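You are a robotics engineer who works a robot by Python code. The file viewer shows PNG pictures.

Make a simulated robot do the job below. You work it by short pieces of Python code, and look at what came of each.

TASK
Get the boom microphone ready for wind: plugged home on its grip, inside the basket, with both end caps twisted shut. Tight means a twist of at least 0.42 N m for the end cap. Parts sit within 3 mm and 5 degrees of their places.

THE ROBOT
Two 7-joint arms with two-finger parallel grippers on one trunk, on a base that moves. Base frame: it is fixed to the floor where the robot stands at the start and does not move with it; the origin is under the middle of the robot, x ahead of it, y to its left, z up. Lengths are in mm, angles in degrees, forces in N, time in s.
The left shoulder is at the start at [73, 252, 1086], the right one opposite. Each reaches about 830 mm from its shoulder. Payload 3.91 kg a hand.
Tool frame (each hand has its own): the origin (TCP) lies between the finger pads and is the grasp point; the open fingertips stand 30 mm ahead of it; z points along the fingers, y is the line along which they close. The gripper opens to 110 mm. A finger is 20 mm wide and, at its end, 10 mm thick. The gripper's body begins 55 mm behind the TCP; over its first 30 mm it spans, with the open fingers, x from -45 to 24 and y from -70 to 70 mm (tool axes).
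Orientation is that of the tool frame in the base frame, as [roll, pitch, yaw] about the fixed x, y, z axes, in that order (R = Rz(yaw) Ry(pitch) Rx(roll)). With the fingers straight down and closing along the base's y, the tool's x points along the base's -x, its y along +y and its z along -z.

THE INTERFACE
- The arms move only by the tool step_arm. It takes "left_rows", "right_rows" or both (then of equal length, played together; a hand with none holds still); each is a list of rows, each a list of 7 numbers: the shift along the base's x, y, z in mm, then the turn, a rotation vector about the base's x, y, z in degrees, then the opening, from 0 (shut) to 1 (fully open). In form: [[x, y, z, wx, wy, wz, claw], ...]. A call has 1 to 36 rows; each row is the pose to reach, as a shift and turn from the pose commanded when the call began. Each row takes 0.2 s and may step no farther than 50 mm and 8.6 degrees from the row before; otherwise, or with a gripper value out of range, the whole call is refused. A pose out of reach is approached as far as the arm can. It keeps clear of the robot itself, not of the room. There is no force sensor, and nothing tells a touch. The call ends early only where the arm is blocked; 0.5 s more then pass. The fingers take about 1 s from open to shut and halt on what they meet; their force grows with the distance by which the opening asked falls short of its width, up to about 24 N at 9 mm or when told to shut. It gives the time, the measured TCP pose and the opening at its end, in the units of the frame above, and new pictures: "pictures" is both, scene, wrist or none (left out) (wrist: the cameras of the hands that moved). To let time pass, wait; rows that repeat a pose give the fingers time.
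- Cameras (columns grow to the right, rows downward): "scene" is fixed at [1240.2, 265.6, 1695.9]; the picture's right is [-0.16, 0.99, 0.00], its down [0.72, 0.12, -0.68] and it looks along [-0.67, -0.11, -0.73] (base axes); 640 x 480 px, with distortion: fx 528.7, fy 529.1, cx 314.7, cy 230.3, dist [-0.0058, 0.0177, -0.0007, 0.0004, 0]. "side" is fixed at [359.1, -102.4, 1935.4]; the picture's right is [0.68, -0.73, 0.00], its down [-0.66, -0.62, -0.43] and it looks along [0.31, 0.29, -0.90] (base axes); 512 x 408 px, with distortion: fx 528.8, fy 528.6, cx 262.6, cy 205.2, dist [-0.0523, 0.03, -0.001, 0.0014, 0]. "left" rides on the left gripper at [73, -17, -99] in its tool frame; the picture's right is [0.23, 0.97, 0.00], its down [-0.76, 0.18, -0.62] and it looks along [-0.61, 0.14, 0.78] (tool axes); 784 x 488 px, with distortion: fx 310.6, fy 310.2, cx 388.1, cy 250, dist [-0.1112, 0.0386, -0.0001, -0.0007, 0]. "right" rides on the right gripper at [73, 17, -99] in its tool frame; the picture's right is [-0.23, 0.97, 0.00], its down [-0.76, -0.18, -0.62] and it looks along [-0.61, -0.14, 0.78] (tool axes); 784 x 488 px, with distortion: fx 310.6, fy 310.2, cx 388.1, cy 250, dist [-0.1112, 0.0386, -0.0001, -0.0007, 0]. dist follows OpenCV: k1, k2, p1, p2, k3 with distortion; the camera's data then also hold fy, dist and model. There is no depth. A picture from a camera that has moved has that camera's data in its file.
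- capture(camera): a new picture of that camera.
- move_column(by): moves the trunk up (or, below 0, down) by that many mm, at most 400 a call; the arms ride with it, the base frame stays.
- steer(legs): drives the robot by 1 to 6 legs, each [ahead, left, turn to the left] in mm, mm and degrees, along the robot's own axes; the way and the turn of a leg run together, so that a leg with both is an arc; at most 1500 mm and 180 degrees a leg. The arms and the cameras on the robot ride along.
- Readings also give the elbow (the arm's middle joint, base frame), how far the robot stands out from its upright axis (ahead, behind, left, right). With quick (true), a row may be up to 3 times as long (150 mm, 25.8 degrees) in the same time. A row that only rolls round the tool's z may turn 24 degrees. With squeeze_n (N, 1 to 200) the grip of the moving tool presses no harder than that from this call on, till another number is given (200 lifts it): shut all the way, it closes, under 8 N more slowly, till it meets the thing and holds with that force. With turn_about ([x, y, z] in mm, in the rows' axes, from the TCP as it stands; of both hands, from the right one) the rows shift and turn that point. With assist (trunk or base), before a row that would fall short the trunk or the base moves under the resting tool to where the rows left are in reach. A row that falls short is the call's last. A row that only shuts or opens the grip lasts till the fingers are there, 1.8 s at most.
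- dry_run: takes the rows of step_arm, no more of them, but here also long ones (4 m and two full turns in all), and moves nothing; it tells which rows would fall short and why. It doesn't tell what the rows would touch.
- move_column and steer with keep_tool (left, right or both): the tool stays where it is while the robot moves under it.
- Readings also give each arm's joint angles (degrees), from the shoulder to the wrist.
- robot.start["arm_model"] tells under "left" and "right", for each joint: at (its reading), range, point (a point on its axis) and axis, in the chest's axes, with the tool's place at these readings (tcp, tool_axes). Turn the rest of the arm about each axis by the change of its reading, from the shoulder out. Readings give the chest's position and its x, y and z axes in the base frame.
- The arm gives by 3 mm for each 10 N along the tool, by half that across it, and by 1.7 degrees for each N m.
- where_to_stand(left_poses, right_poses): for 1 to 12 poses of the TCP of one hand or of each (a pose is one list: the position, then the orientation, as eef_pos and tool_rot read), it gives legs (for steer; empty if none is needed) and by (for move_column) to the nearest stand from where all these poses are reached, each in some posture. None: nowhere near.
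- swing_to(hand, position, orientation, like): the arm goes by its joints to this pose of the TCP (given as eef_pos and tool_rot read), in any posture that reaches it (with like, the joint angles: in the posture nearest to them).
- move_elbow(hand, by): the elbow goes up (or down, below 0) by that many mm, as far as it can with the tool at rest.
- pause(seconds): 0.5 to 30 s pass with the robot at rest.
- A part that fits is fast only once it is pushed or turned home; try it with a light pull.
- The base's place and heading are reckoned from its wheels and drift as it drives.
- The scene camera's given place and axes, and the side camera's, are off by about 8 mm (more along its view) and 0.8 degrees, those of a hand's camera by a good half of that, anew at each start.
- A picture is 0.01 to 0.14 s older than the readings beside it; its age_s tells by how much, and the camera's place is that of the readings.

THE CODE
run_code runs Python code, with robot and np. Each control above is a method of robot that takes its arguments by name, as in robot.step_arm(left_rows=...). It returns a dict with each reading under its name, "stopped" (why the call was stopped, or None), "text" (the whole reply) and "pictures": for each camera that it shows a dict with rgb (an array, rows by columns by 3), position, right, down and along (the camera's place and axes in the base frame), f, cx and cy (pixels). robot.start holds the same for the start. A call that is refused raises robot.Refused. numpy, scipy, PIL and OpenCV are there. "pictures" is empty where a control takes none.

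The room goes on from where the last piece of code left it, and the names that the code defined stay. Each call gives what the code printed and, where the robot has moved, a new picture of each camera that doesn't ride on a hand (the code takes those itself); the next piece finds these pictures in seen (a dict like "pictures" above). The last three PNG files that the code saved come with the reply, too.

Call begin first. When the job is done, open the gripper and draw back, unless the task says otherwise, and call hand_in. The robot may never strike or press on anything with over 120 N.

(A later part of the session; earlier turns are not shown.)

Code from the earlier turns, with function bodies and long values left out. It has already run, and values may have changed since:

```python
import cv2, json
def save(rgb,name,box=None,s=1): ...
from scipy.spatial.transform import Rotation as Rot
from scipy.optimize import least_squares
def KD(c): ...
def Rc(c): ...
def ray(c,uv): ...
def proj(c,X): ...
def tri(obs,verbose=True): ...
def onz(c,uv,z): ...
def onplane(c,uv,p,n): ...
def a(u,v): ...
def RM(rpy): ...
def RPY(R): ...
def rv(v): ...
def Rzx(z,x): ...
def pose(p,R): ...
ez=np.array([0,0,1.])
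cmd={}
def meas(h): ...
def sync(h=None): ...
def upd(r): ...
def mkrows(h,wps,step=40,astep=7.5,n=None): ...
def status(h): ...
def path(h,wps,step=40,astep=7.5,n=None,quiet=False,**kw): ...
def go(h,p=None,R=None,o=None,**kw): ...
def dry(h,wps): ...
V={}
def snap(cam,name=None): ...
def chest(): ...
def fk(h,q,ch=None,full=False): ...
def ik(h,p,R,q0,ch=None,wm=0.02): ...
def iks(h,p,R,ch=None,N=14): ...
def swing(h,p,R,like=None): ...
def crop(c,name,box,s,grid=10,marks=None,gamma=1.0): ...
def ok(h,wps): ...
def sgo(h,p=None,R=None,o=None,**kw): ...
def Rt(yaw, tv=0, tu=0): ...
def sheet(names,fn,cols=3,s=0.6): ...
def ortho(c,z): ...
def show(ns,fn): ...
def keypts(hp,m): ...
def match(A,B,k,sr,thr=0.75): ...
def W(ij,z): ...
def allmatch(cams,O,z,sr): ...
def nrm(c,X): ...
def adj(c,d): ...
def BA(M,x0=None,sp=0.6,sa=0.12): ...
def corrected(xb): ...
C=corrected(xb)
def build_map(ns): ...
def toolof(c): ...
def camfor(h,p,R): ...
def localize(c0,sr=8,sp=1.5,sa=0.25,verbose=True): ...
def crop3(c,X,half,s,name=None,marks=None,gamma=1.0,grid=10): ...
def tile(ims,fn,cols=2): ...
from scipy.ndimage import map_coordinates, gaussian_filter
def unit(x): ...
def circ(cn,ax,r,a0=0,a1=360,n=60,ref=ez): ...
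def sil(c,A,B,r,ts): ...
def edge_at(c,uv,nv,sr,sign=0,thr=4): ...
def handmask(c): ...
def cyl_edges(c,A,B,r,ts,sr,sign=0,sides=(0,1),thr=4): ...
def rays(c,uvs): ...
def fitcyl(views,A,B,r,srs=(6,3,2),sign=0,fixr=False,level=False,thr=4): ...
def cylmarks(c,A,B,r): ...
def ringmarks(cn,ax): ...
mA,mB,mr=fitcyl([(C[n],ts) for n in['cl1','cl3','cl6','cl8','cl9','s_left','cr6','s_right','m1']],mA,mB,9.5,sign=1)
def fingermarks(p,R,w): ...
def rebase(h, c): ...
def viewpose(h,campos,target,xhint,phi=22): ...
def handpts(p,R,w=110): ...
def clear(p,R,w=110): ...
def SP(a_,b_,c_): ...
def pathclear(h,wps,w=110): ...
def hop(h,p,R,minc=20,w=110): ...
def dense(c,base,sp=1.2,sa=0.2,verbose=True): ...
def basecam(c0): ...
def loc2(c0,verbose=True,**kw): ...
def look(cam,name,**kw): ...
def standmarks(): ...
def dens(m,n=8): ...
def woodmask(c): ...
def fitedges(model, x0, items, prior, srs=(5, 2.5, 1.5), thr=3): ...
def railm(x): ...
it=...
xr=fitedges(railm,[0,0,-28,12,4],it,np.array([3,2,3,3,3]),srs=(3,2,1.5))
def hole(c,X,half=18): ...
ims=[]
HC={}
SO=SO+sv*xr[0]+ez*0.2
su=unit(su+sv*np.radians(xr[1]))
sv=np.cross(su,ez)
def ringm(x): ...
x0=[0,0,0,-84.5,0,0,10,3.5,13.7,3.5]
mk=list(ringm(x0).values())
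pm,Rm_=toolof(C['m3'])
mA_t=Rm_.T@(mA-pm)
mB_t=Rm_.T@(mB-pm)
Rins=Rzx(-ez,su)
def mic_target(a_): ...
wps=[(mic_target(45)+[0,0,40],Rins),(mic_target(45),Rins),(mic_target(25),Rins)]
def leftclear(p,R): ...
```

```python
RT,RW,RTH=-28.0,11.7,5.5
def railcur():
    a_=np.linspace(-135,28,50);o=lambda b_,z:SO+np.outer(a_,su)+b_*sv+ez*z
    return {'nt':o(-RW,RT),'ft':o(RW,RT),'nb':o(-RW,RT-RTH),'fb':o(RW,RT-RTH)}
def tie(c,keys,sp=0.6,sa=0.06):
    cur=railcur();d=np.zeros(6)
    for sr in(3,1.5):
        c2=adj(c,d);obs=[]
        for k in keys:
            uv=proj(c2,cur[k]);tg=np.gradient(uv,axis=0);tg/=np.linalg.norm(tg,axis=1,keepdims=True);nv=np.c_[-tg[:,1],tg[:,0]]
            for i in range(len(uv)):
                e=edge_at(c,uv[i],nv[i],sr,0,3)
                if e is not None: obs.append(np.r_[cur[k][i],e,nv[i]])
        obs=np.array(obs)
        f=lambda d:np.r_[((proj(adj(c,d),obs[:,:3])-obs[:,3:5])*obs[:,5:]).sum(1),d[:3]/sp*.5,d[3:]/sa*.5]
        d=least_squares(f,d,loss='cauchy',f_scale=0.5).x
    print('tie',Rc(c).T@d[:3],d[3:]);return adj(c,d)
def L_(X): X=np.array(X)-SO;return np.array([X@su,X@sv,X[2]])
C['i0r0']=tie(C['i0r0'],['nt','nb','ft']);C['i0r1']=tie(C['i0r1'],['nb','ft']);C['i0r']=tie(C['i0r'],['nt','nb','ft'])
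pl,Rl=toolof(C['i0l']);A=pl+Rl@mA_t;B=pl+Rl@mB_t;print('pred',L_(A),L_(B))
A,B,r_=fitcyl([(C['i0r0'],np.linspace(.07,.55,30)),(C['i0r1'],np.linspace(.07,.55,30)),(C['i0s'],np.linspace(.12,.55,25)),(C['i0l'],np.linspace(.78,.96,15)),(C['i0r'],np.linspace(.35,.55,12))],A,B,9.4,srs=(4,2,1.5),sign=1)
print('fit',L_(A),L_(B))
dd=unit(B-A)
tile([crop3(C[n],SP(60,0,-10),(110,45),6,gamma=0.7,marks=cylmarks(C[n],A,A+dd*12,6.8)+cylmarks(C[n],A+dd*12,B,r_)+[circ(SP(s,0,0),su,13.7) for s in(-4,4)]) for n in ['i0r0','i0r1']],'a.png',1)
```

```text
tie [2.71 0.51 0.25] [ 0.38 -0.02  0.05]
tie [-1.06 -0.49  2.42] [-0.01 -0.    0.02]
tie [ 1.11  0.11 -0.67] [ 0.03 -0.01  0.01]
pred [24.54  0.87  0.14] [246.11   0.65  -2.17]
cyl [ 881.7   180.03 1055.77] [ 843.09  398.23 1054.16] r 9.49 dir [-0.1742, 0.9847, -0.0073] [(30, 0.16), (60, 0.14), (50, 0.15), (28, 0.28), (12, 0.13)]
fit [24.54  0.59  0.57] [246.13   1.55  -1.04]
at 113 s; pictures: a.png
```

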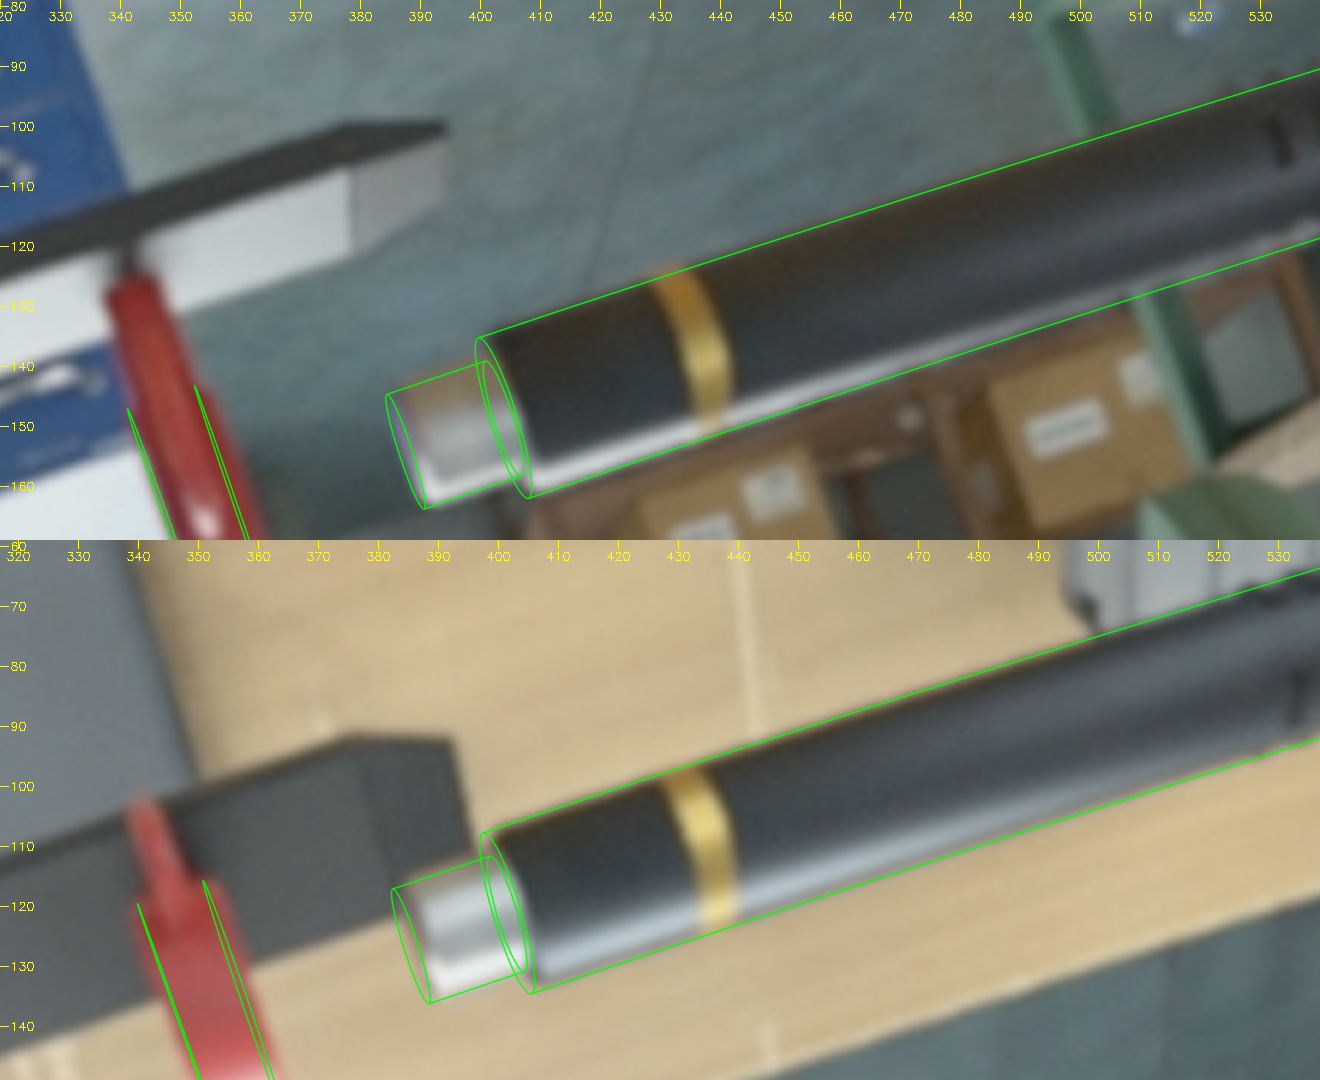

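```python
mA_t=Rl.T@(A-pl);mB_t=Rl.T@(B-pl);print(mA_t,mB_t)
dt=unit(mB_t-mA_t)
Rins=Rot.align_vectors([su,-ez],[dt,[0,0,1]],weights=[1e6,1])[0].as_matrix()
def micnow(name):
    robot.pause(seconds=0.5);c=loc2(snap('left',name),verbose=False);C[name]=c;p,R=toolof(c)
    print(name,'mic plug',L_(p+R@mA_t),'tip',L_(p+R@mB_t));return p,R
def servo(h,cur,tgt,gain=1.0,**kw):
    # shift the command by the difference between the wanted and the located tool pose
    pc,Rc_=cmd[h];w=Rot.from_matrix(tgt[1]@cur[1].T).as_rotvec(degrees=True)
    return go(h,pc+(tgt[0]-cur[0])*gain,rv(w*gain)@Rc_,**kw)
hop('right',*viewpose('right',SP(-50,-215,70),SP(-20,0,0),-sv-ez,24))
cur=micnow('i1')
servo('left',cur,(mic_target(12),Rins),step=5,quiet=True);cur=micnow('i2')
servo('left',cur,(mic_target(4),Rins),step=4,quiet=True);cur=micnow('i3')
servo('left',cur,(mic_target(-3),Rins),step=3,quiet=True);cur=micnow('i4')
c=look('right','i4r');cs=look('scene','i4s')
def micmarks(c,cur):
    A=cur[0]+cur[1]@mA_t;B=cur[0]+cur[1]@mB_t;dd=unit(B-A)
    return cylmarks(c,A,A+dd*12,6.8)+cylmarks(c,A+dd*12,B,9.5)
tile([crop3(c,SP(0,0,-5),(80,45),7,gamma=0.7,marks=micmarks(c,cur)),crop3(cs,SP(0,0,-5),(80,45),7,gamma=0.7,marks=micmarks(cs,cur))],'a.png',1)
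```

```text
[-148.48    0.39   14.77] [73.11  0.93 15.62]
i1 mic plug [24.69  0.5   0.43] tip [246.27   1.47  -1.19]
i2 mic plug [12.48 -0.03 -0.08] tip [234.07  -0.77   0.93]
i3 mic plug [ 3.72 -1.22  0.49] tip [225.31  -0.01  -0.04]
i4 mic plug [-4.1   0.19  0.04] tip [217.49  -0.61  -0.15]
  dense n 5208 ncc 0.95 shift [-1.53 -0.42  0.33] [-0.06 -0.11 -0.03] sd [0.52 0.32 0.29 0.06 0.06 0.04]
   tool [ 806.75   92.81 1110.88] -cmd [ 0.98  0.36 -0.91] [ 0.02  0.08 -0.03]
  dense n 83070 ncc 0.93 shift [-0.17 -0.05  0.05] [-0.03 -0.03 -0.01] sd [0.14 0.12 0.04 0.01 0.01 0.  ]
at 119 s; pictures: scene, side, a.png
```

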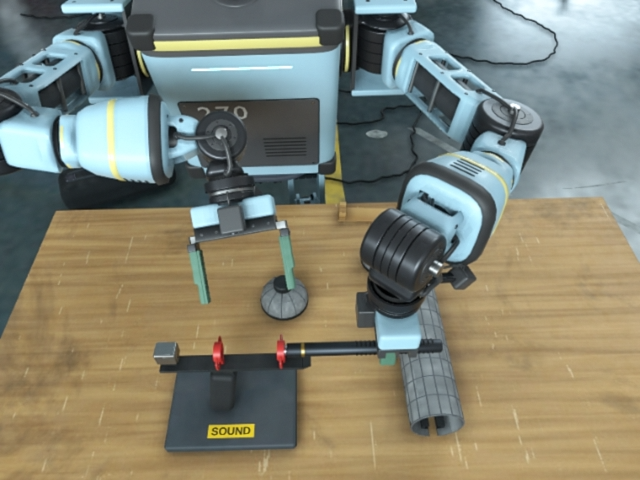

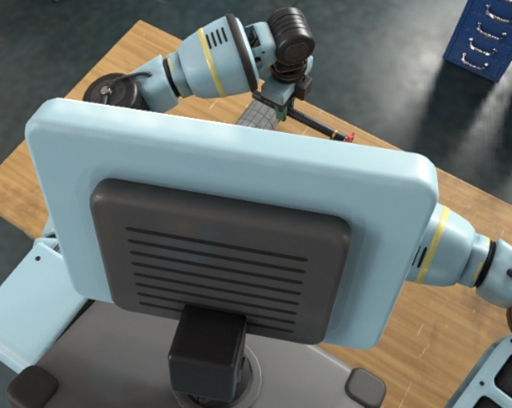

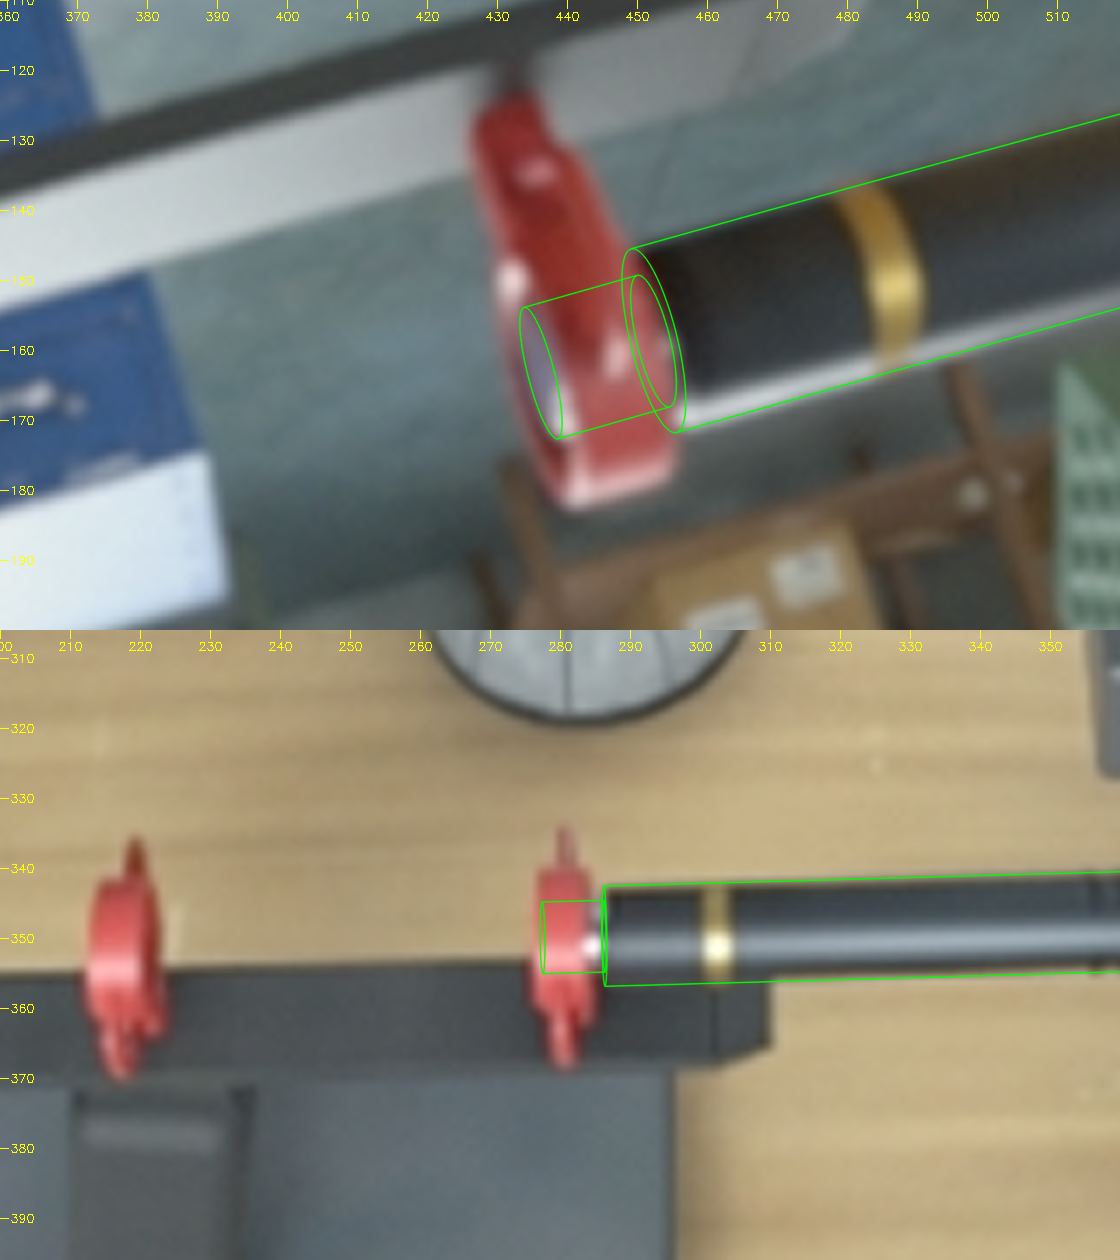

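```python
def chk(name,cur,a_=-40):
    c=loc2(snap('right',name+'r'),verbose=False);C[name+'r']=c;cs=dict(C['i4s']);cs.update(rgb=snap('scene',name+'s')['rgb']);cs.pop('f32',None);C[name+'s']=cs
    mk=[circ(SP(a2+s,0,0),su,13.7) for s in(-4,4) for a2 in(0,-84.5)]+[railcur()['nt']]
    tile([crop3(c,SP(a_,0,-5),(150,60),4,gamma=0.7,marks=micmarks(c,cur)+mk,grid=20),crop3(cs,SP(a_,0,-5),(100,40),6,gamma=0.7,marks=micmarks(cs,cur)+mk)],'a.png',1)
go('left',cmd['left'][0]-su*8,step=2,quiet=True);cur=micnow('i5');chk('i5',cur)
```

```text
i5 mic plug [-11.55   0.16   0.09] tip [210.04  -0.84  -0.78]
at 121 s; pictures: scene, side, a.png
```

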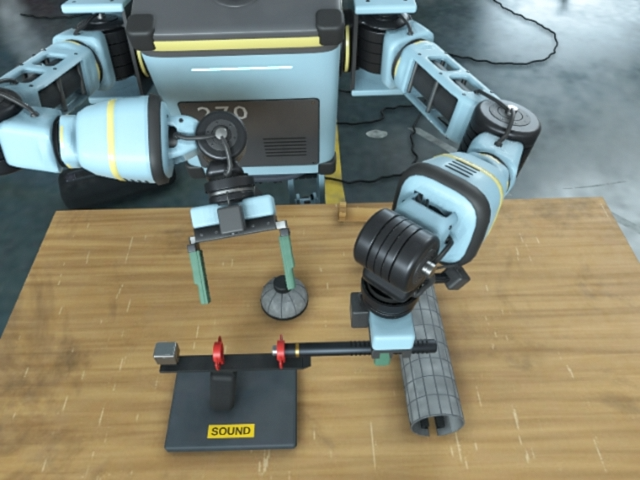

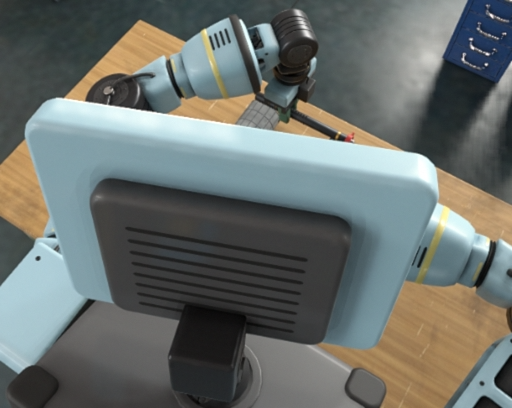

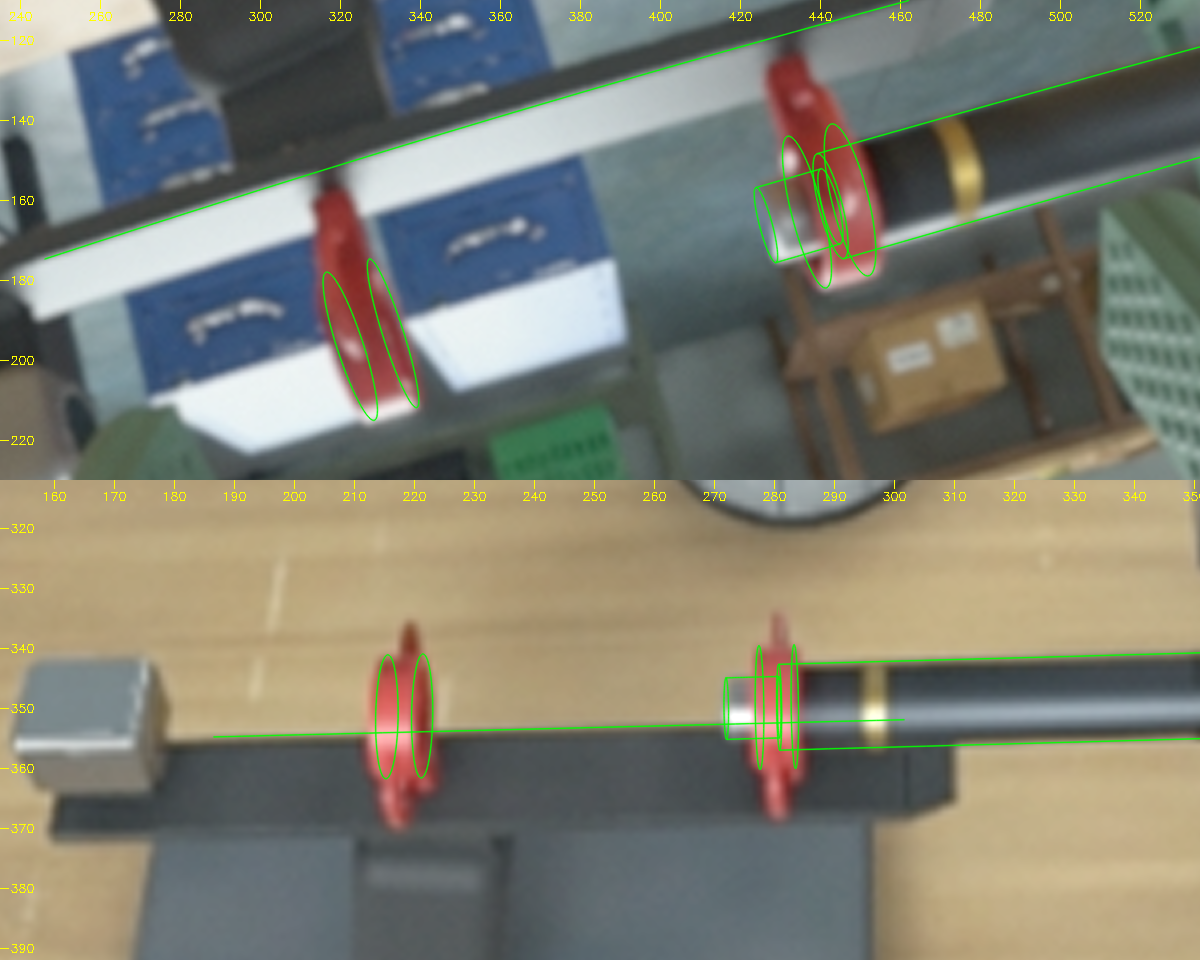

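```python
def shift_of(a_,b_,box):
    x0,y0,x1,y1=box
    g=lambda c:np.asarray(c['rgb']).astype(np.float32).mean(2)[y0:y1,x0:x1]
    try:
        cc,Wm=cv2.findTransformECC(g(a_),g(b_),np.eye(2,3,dtype=np.float32),cv2.MOTION_TRANSLATION,(3,100,1e-6),None,1)
        return np.round(Wm[:,2],2).tolist(),round(cc,3)
    except Exception as e: return None
BOX={'sock':(148,338,185,378),'ring1':(205,332,232,375),'label':(200,418,262,444),'plate':(160,430,190,458)}
def standcheck(c):
    print({k:shift_of(V['s_scene'],c,b) for k,b in BOX.items()})
standcheck(V['i4s']);standcheck(V['i5s'])
tile([crop(C[n],None,(140,325,330,385),6,10,[railcur()['nt'],railcur()['fb']]) for n in['s_scene','i4s','i5s']],'a.png',1)
```

```text
{'sock': ([-0.05000000074505806, -0.009999999776482582], 0.988), 'ring1': ([-0.019999999552965164, -0.029999999329447746], 0.997), 'label': ([-0.019999999552965164, -0.0], 0.999), 'plate': ([-0.03999999910593033, -0.07000000029802322], 0.991)}
{'sock': ([-0.07999999821186066, -0.009999999776482582], 0.988), 'ring1': ([-0.029999999329447746, -0.029999999329447746], 0.997), 'label': ([-0.019999999552965164, -0.009999999776482582], 0.999), 'plate': ([-0.009999999776482582, -0.09000000357627869], 0.993)}
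at 121 s; pictures: a.png
```

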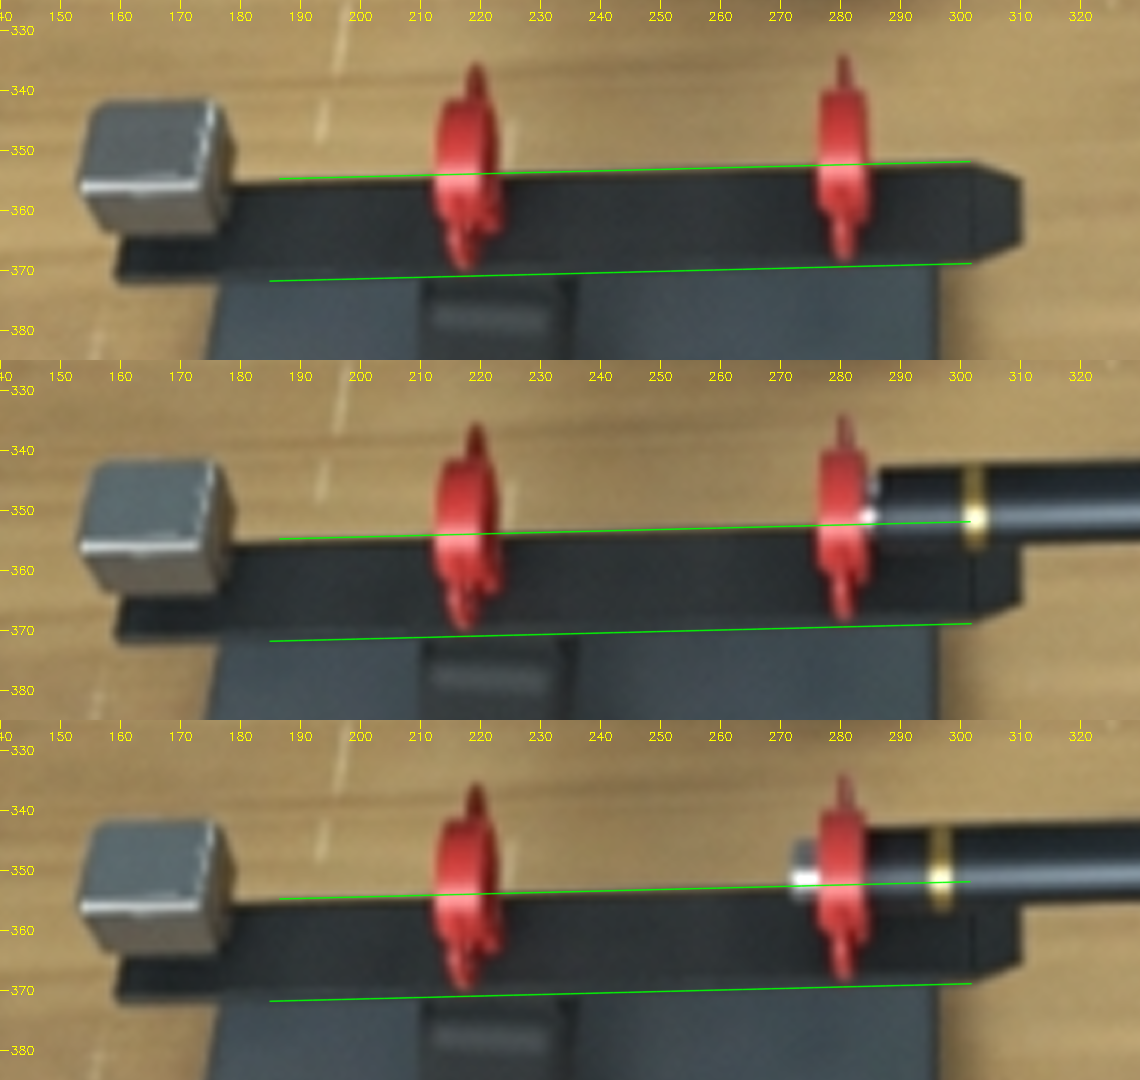

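```python
go('left',cmd['left'][0]-su*25,step=4,quiet=True);cur=micnow('i6');standcheck(snap('scene'))
if abs(L_(cur[0]+cur[1]@mA_t)[0]+36.5)<2:
    servo('left',cur,(mic_target(-72),Rins),step=4,quiet=True);cur=micnow('i7')
    servo('left',cur,(mic_target(-87),Rins),0.7,step=3,quiet=True);cur=micnow('i8')
chk('i8',cur);standcheck(V['i8s'])
```

```text
i6 mic plug [-37.15   0.8    0.44] tip [184.45   0.16   0.11]
{'sock': ([-0.07000000029802322, -0.009999999776482582], 0.988), 'ring1': ([-0.05000000074505806, -0.019999999552965164], 0.998), 'label': ([-0.019999999552965164, -0.009999999776482582], 0.999), 'plate': ([0.009999999776482582, -0.09000000357627869], 0.993)}
i7 mic plug [-71.58  -0.04  -0.29] tip [150.01  -0.66   0.84]
i8 mic plug [-82.13   0.08  -0.36] tip [139.47  -0.58   0.41]
{'sock': ([-0.07000000029802322, -0.029999999329447746], 0.988), 'ring1': ([-0.2800000011920929, 0.550000011920929], 0.854), 'label': ([-0.029999999329447746, -0.009999999776482582], 0.999), 'plate': ([-0.019999999552965164, -0.05999999865889549], 0.995)}
at 128 s; pictures: scene, side, a.png
```

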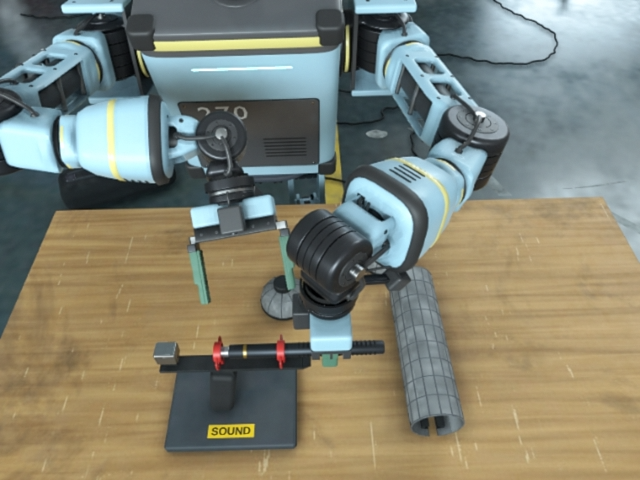

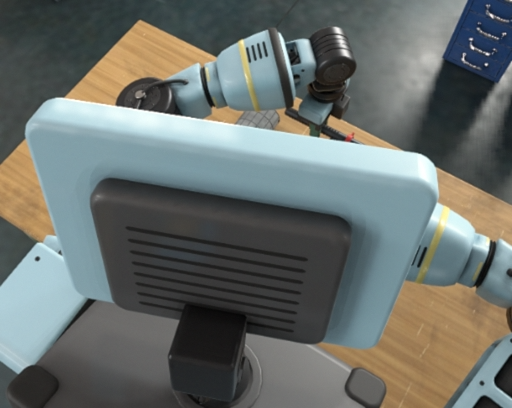

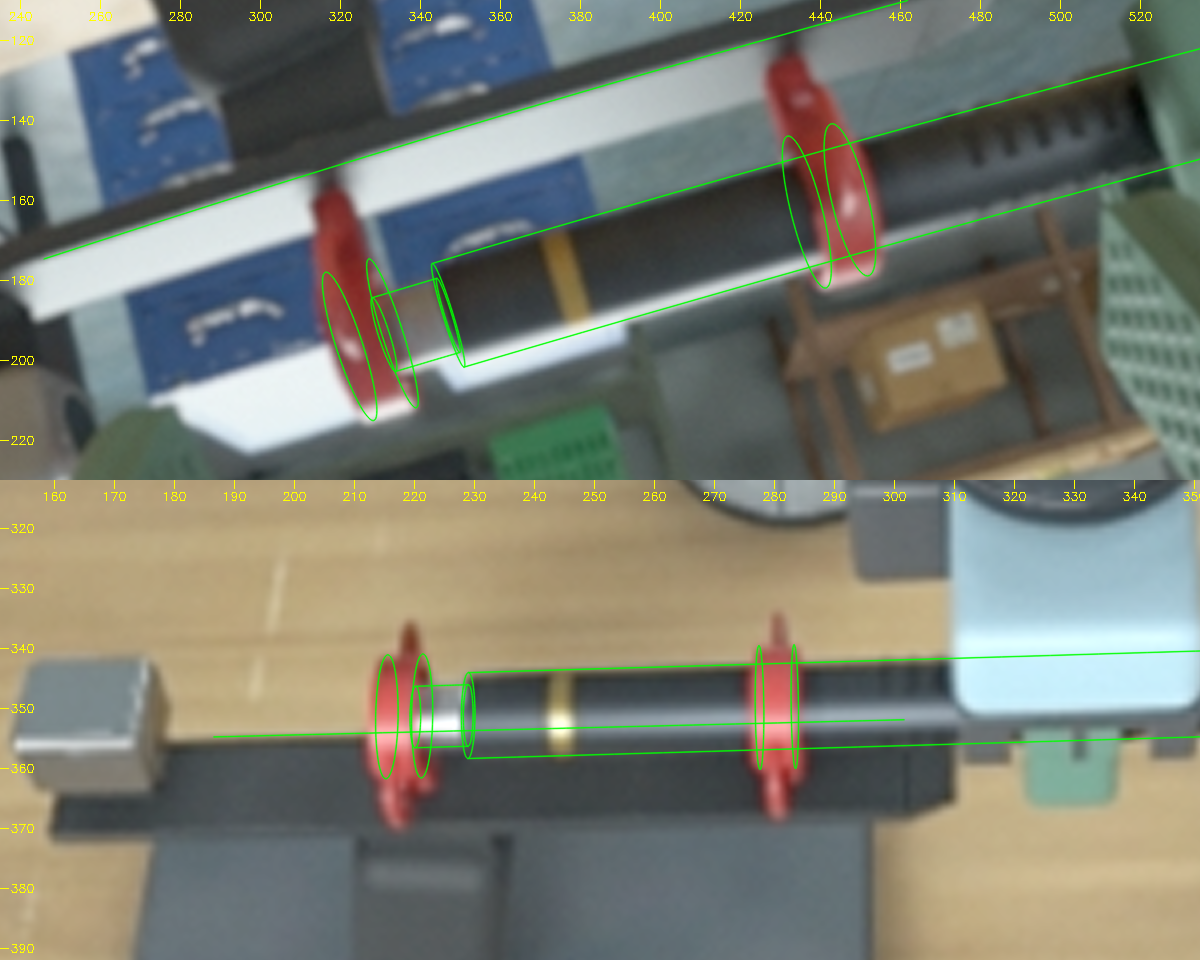

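```python
go('right',cmd['right'][0]-su*75-sv*10,quiet=True)
go('left',cmd['left'][0]-su*16+[0,0,0.2],step=2,quiet=True);cur=micnow('i9')
chk('i9',cur,-70);standcheck(V['i9s'])
```

```text
i9 mic plug [-97.05   0.07  -0.5 ] tip [124.54  -0.52   0.58]
{'sock': ([-0.009999999776482582, -0.009999999776482582], 0.991), 'ring1': ([0.05999999865889549, 0.7200000286102295], 0.823), 'label': ([-0.019999999552965164, -0.019999999552965164], 0.999), 'plate': ([-0.019999999552965164, -0.11999999731779099], 0.986)}
at 131 s; pictures: scene, side, a.png
```

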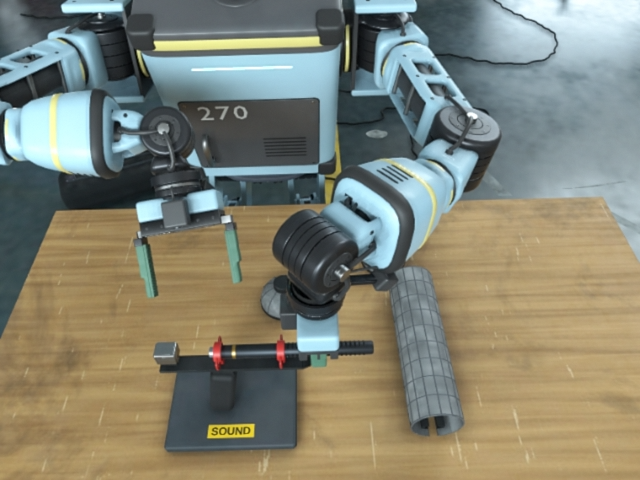

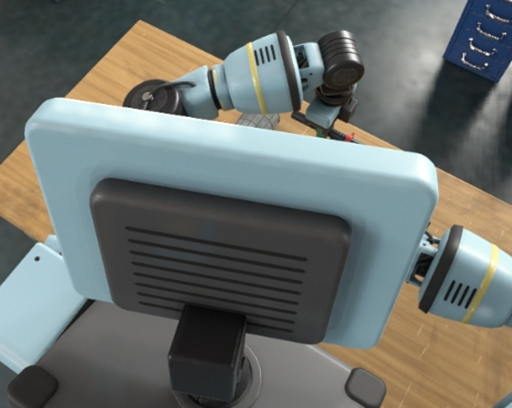

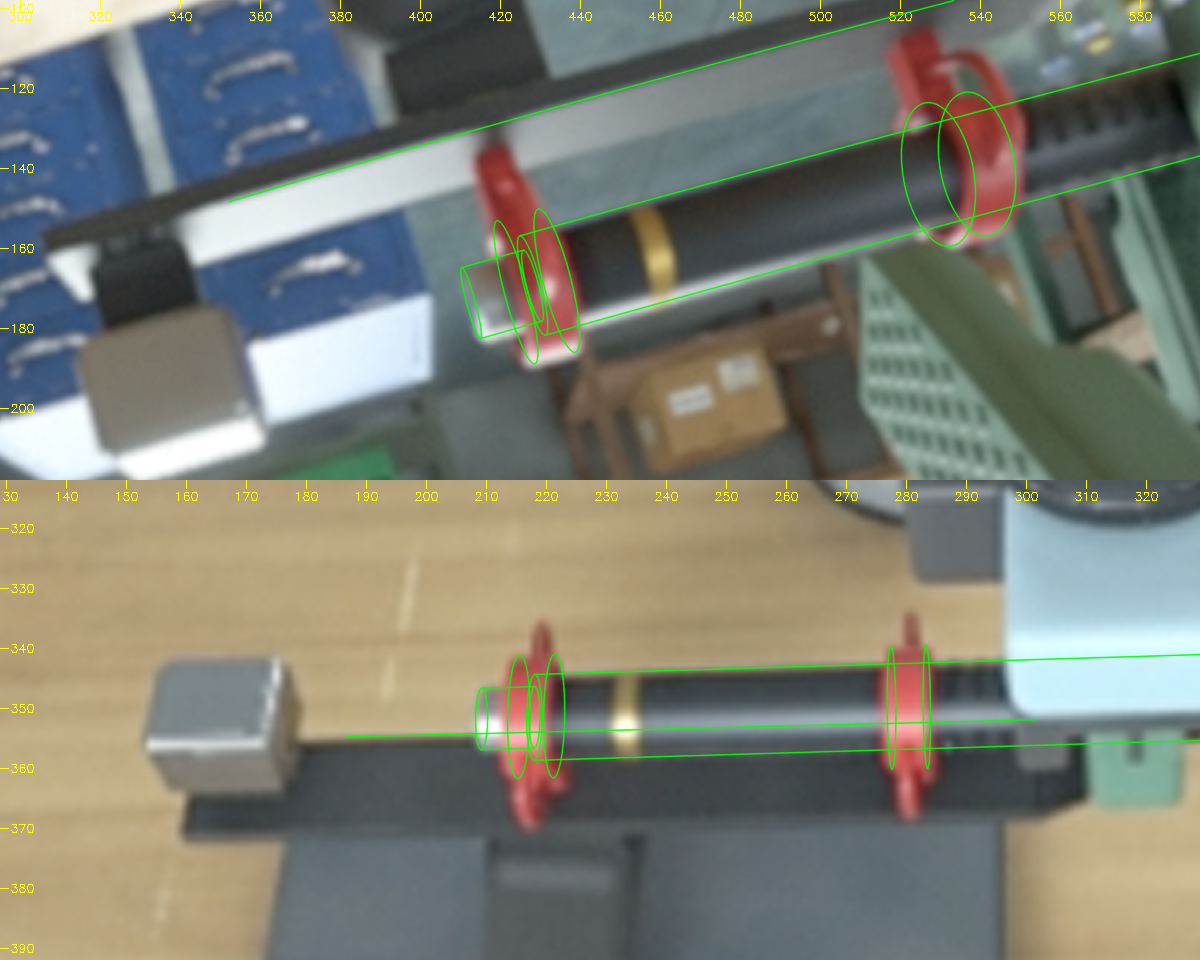

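```python
go('left',cmd['left'][0]-su*28,step=4,quiet=True);cur=micnow('i10')
go('left',o=0.33,n=1);cur2=micnow('i11')
chk('i11',cur,-70);standcheck(V['i11s'])
```

```text
i10 mic plug [-126.      0.15    0.34] tip [95.6  -0.43  0.18]
left pos [ 877.3  175.8 1070.7] err [-3.16 -2.35  0.71] roterr [-0.16 -0.11  0.22] w 36.1 j [108.2, 13.2, -79.3, 64.0, 84.9, -99.4, -40.0]
i11 mic plug [-125.96   -0.93    0.34] tip [95.63 -1.48  0.14]
{'sock': ([-0.009999999776482582, -0.029999999329447746], 0.993), 'ring1': ([0.4300000071525574, 0.9800000190734863], 0.726), 'label': ([-0.009999999776482582, -0.009999999776482582], 0.999), 'plate': ([-0.029999999329447746, -0.10000000149011612], 0.99)}
at 135 s; pictures: scene, side, a.png
```

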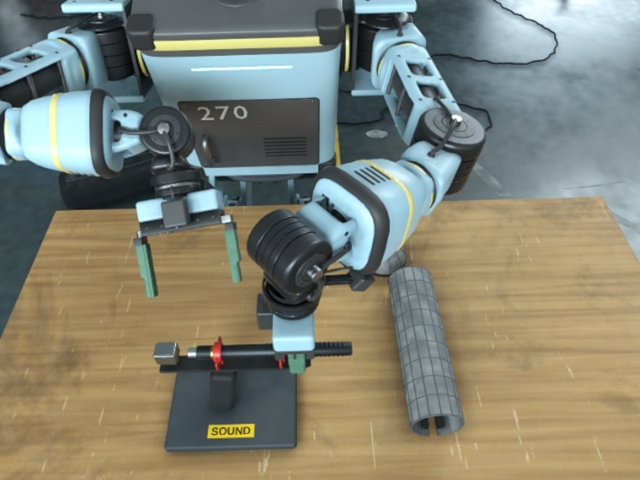

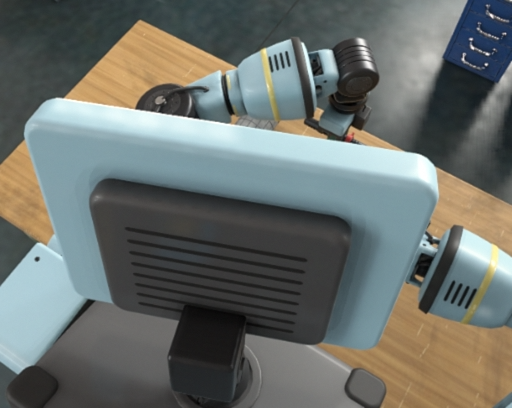

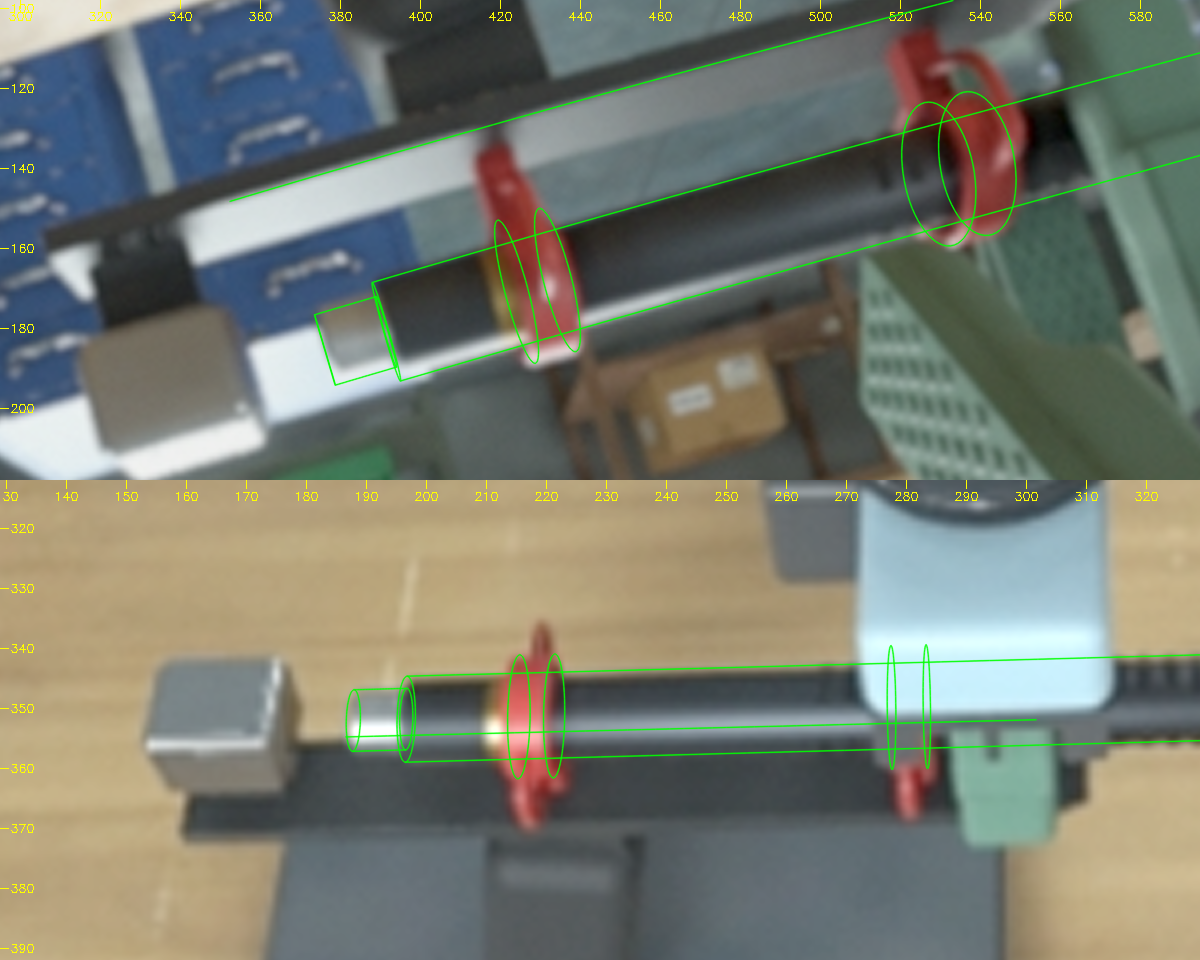

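```python
servo('left',cur2,(mic_target(-126+42),Rins),step=10,quiet=True);cur=micnow('i12')
e=L_(cur[0]+cur[1]@(mA_t+dt*148))
if abs(e[1])>0.6: servo('left',cur,(mic_target(-126+42),Rins),quiet=True);cur=micnow('i12')
go('left',o=0.19,n=1,quiet=True);go('left',o=0.0,n=1)
mA_t=mA_t-dt*42;mB_t=mB_t-dt*42
cur=micnow('i13')
go('left',cmd['left'][0]-su*20,step=2.5,quiet=True);cur=micnow('i14')
chk('i14',cur,-90);standcheck(V['i14s'])
```

```text
i12 mic plug [-84.13  -0.66  -0.99] tip [137.47  -0.13  -1.31]
left pos [ 871.   217.4 1070.2] err [-3.31 -2.27  0.41] roterr [-0.11 -0.11  0.17] w 18.0 j [107.4, 18.8, -78.4, 67.3, 84.8, -100.2, -42.7]
i13 mic plug [-126.15   -0.46   -0.53] tip [95.44 -0.08 -0.84]
i14 mic plug [-146.07   -0.21   -0.94] tip [75.52  0.36 -0.77]
{'sock': ([-0.6800000071525574, 0.2199999988079071], 0.856), 'ring1': ([0.44999998807907104, 0.7900000214576721], 0.724), 'label': ([-0.009999999776482582, -0.009999999776482582], 0.999), 'plate': ([-0.0, -0.09000000357627869], 0.994)}
at 141 s; pictures: scene, side, a.png
```

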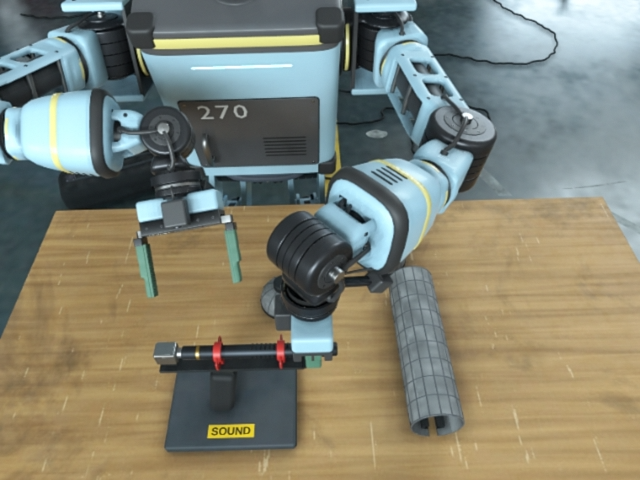

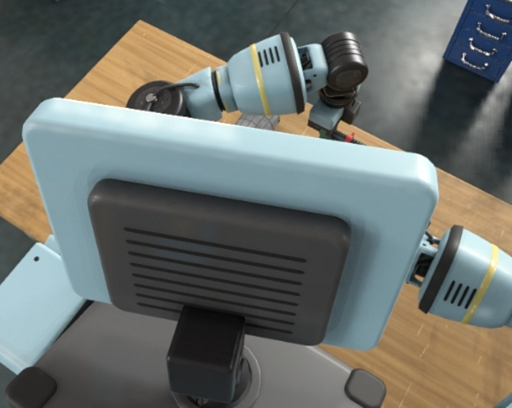

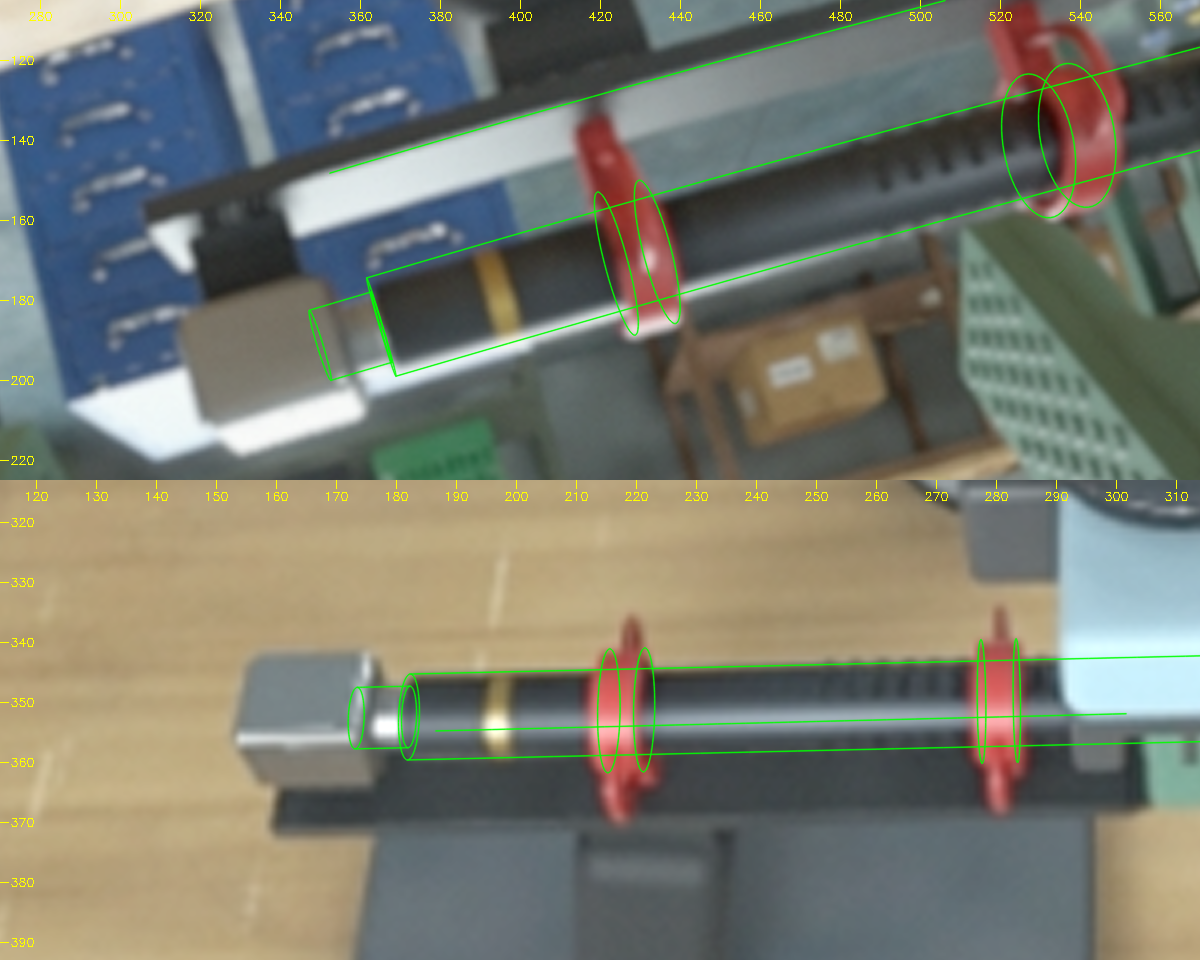

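```python
BOX={'sock':(148,338,168,378),'label':(200,418,262,444),'plate':(160,430,190,458)}
go('left',cmd['left'][0]-su*5+[0,0,0.4],step=1.5,quiet=True);cur=micnow('i15');standcheck(snap('scene'))
go('left',cmd['left'][0]-su*4,step=1,quiet=True);cur=micnow('i16')
chk('i16',cur,-90);standcheck(V['i16s'])
print(shift_of(V['i14'],V['i16'],(395,70,470,170)))
```

```text
i15 mic plug [-150.69   -0.21   -0.97] tip [70.9   0.34 -0.77]
{'sock': ([-0.07999999821186066, 0.009999999776482582], 0.988), 'label': ([-0.019999999552965164, -0.009999999776482582], 0.999), 'plate': ([-0.019999999552965164, -0.029999999329447746], 0.995)}
i16 mic plug [-152.07   -0.01   -0.48] tip [69.52  0.37 -0.36]
{'sock': ([-0.09000000357627869, 0.009999999776482582], 0.984), 'label': ([-0.029999999329447746, -0.009999999776482582], 0.999), 'plate': ([0.0, -0.07999999821186066], 0.994)}
([0.8999999761581421, -1.1100000143051147], 0.967)
at 144 s; pictures: scene, side, a.png
```

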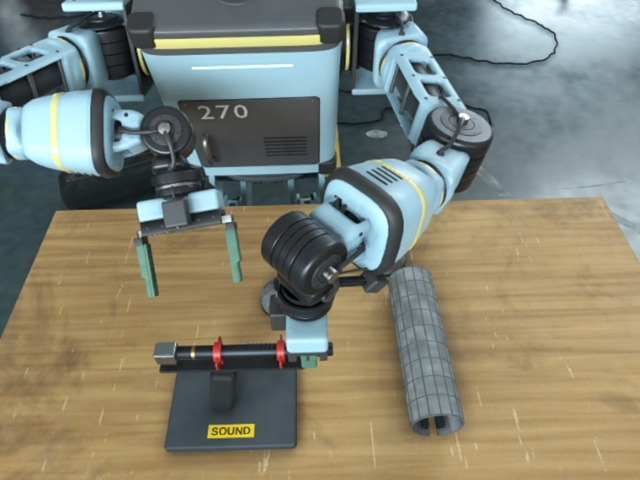

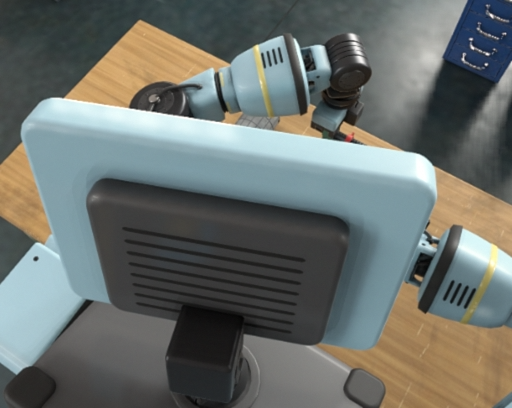

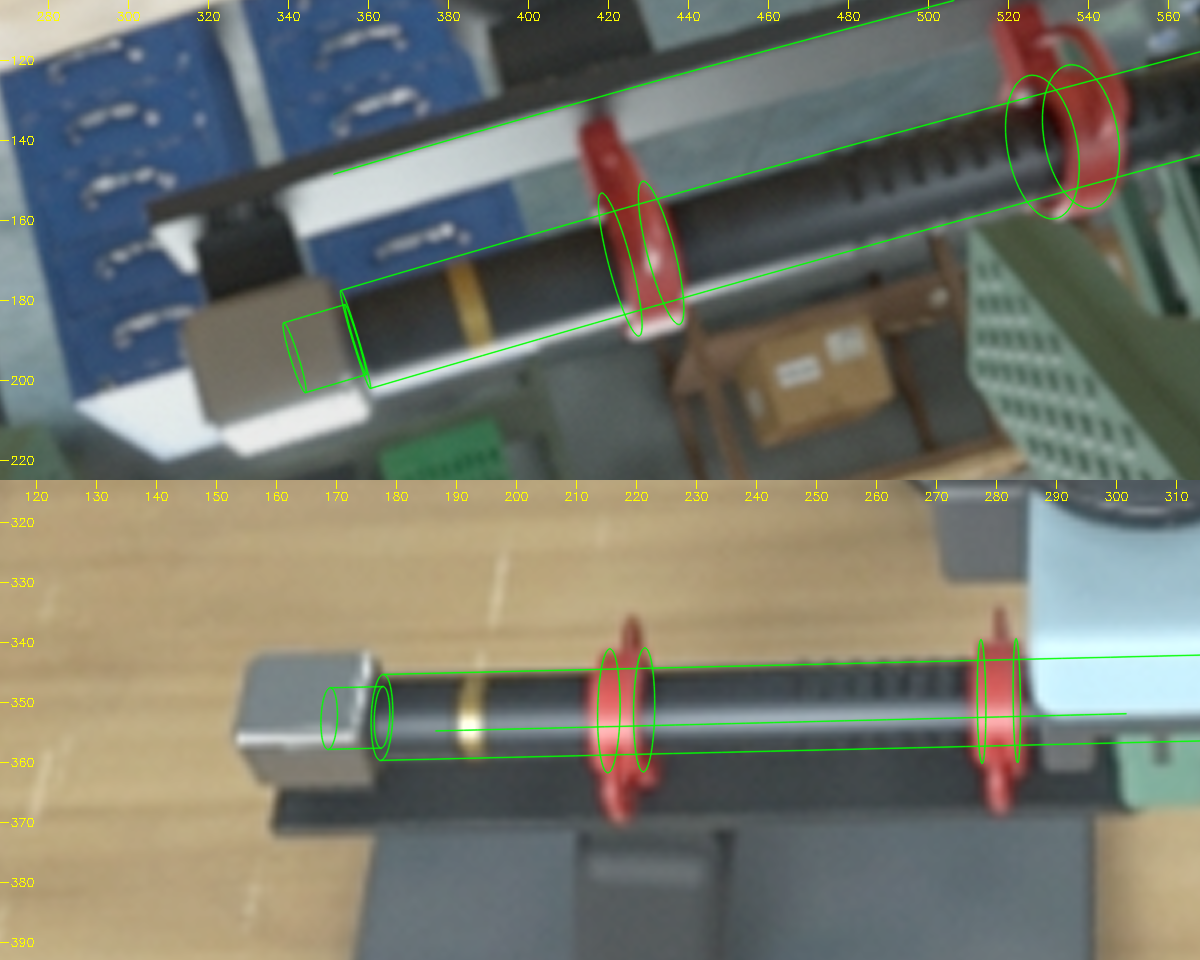

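```python
def band(c):
    # position of the gold band and socket face along the rail, from a strip on the mic's near side
    a_=np.arange(-150,-105,0.1);w=unit(c['position']-SP(-120,0,0));w=unit(w-su*(w@su));n=np.cross(su,w)
    rgb=np.asarray(c['rgb']).astype(np.float32);pr=0
    for ang in(-30,-15,0,15,30):
        X=SO+np.outer(a_,su)+9.5*(w*np.cos(np.radians(ang))+n*np.sin(np.radians(ang)));uv=proj(c,X)
        pr=pr+map_coordinates(rgb[...,0]-rgb[...,2],[uv[:,1],uv[:,0]],order=1)
    m=(a_>-132);y=np.maximum(pr-0.4*pr[m].max(),0)*m
    return round(float((y@a_)/y.sum()),2)
def bandnow():
    cs=dict(C['i4s']);cs['rgb']=snap('scene')['rgb'];standcheck(cs);return band(cs)
print([band(C[n]) for n in['i14s','i16s','i14r','i16r']])
for k in range(2):
    go('left',cmd['left'][0]-su*1.5,step=1,quiet=True);cur=micnow('i17');print(bandnow())
```

```text
[-111.92, -117.9, -111.76, -117.8]
i17 mic plug [-152.12    0.36   -0.67] tip [69.47  0.42 -0.1 ]
{'sock': ([-0.10999999940395355, -0.009999999776482582], 0.981), 'label': ([-0.009999999776482582, -0.009999999776482582], 0.999), 'plate': ([0.0, -0.09000000357627869], 0.994)}
-117.96
i17 mic plug [-152.17    0.54   -0.87] tip [69.42  0.38 -0.22]
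{'sock': ([-0.11999999731779099, 0.009999999776482582], 0.98), 'label': ([-0.05000000074505806, -0.029999999329447746], 0.999), 'plate': ([-0.009999999776482582, -0.05999999865889549], 0.993)}
-117.94
at 146 s; pictures: scene, side
```

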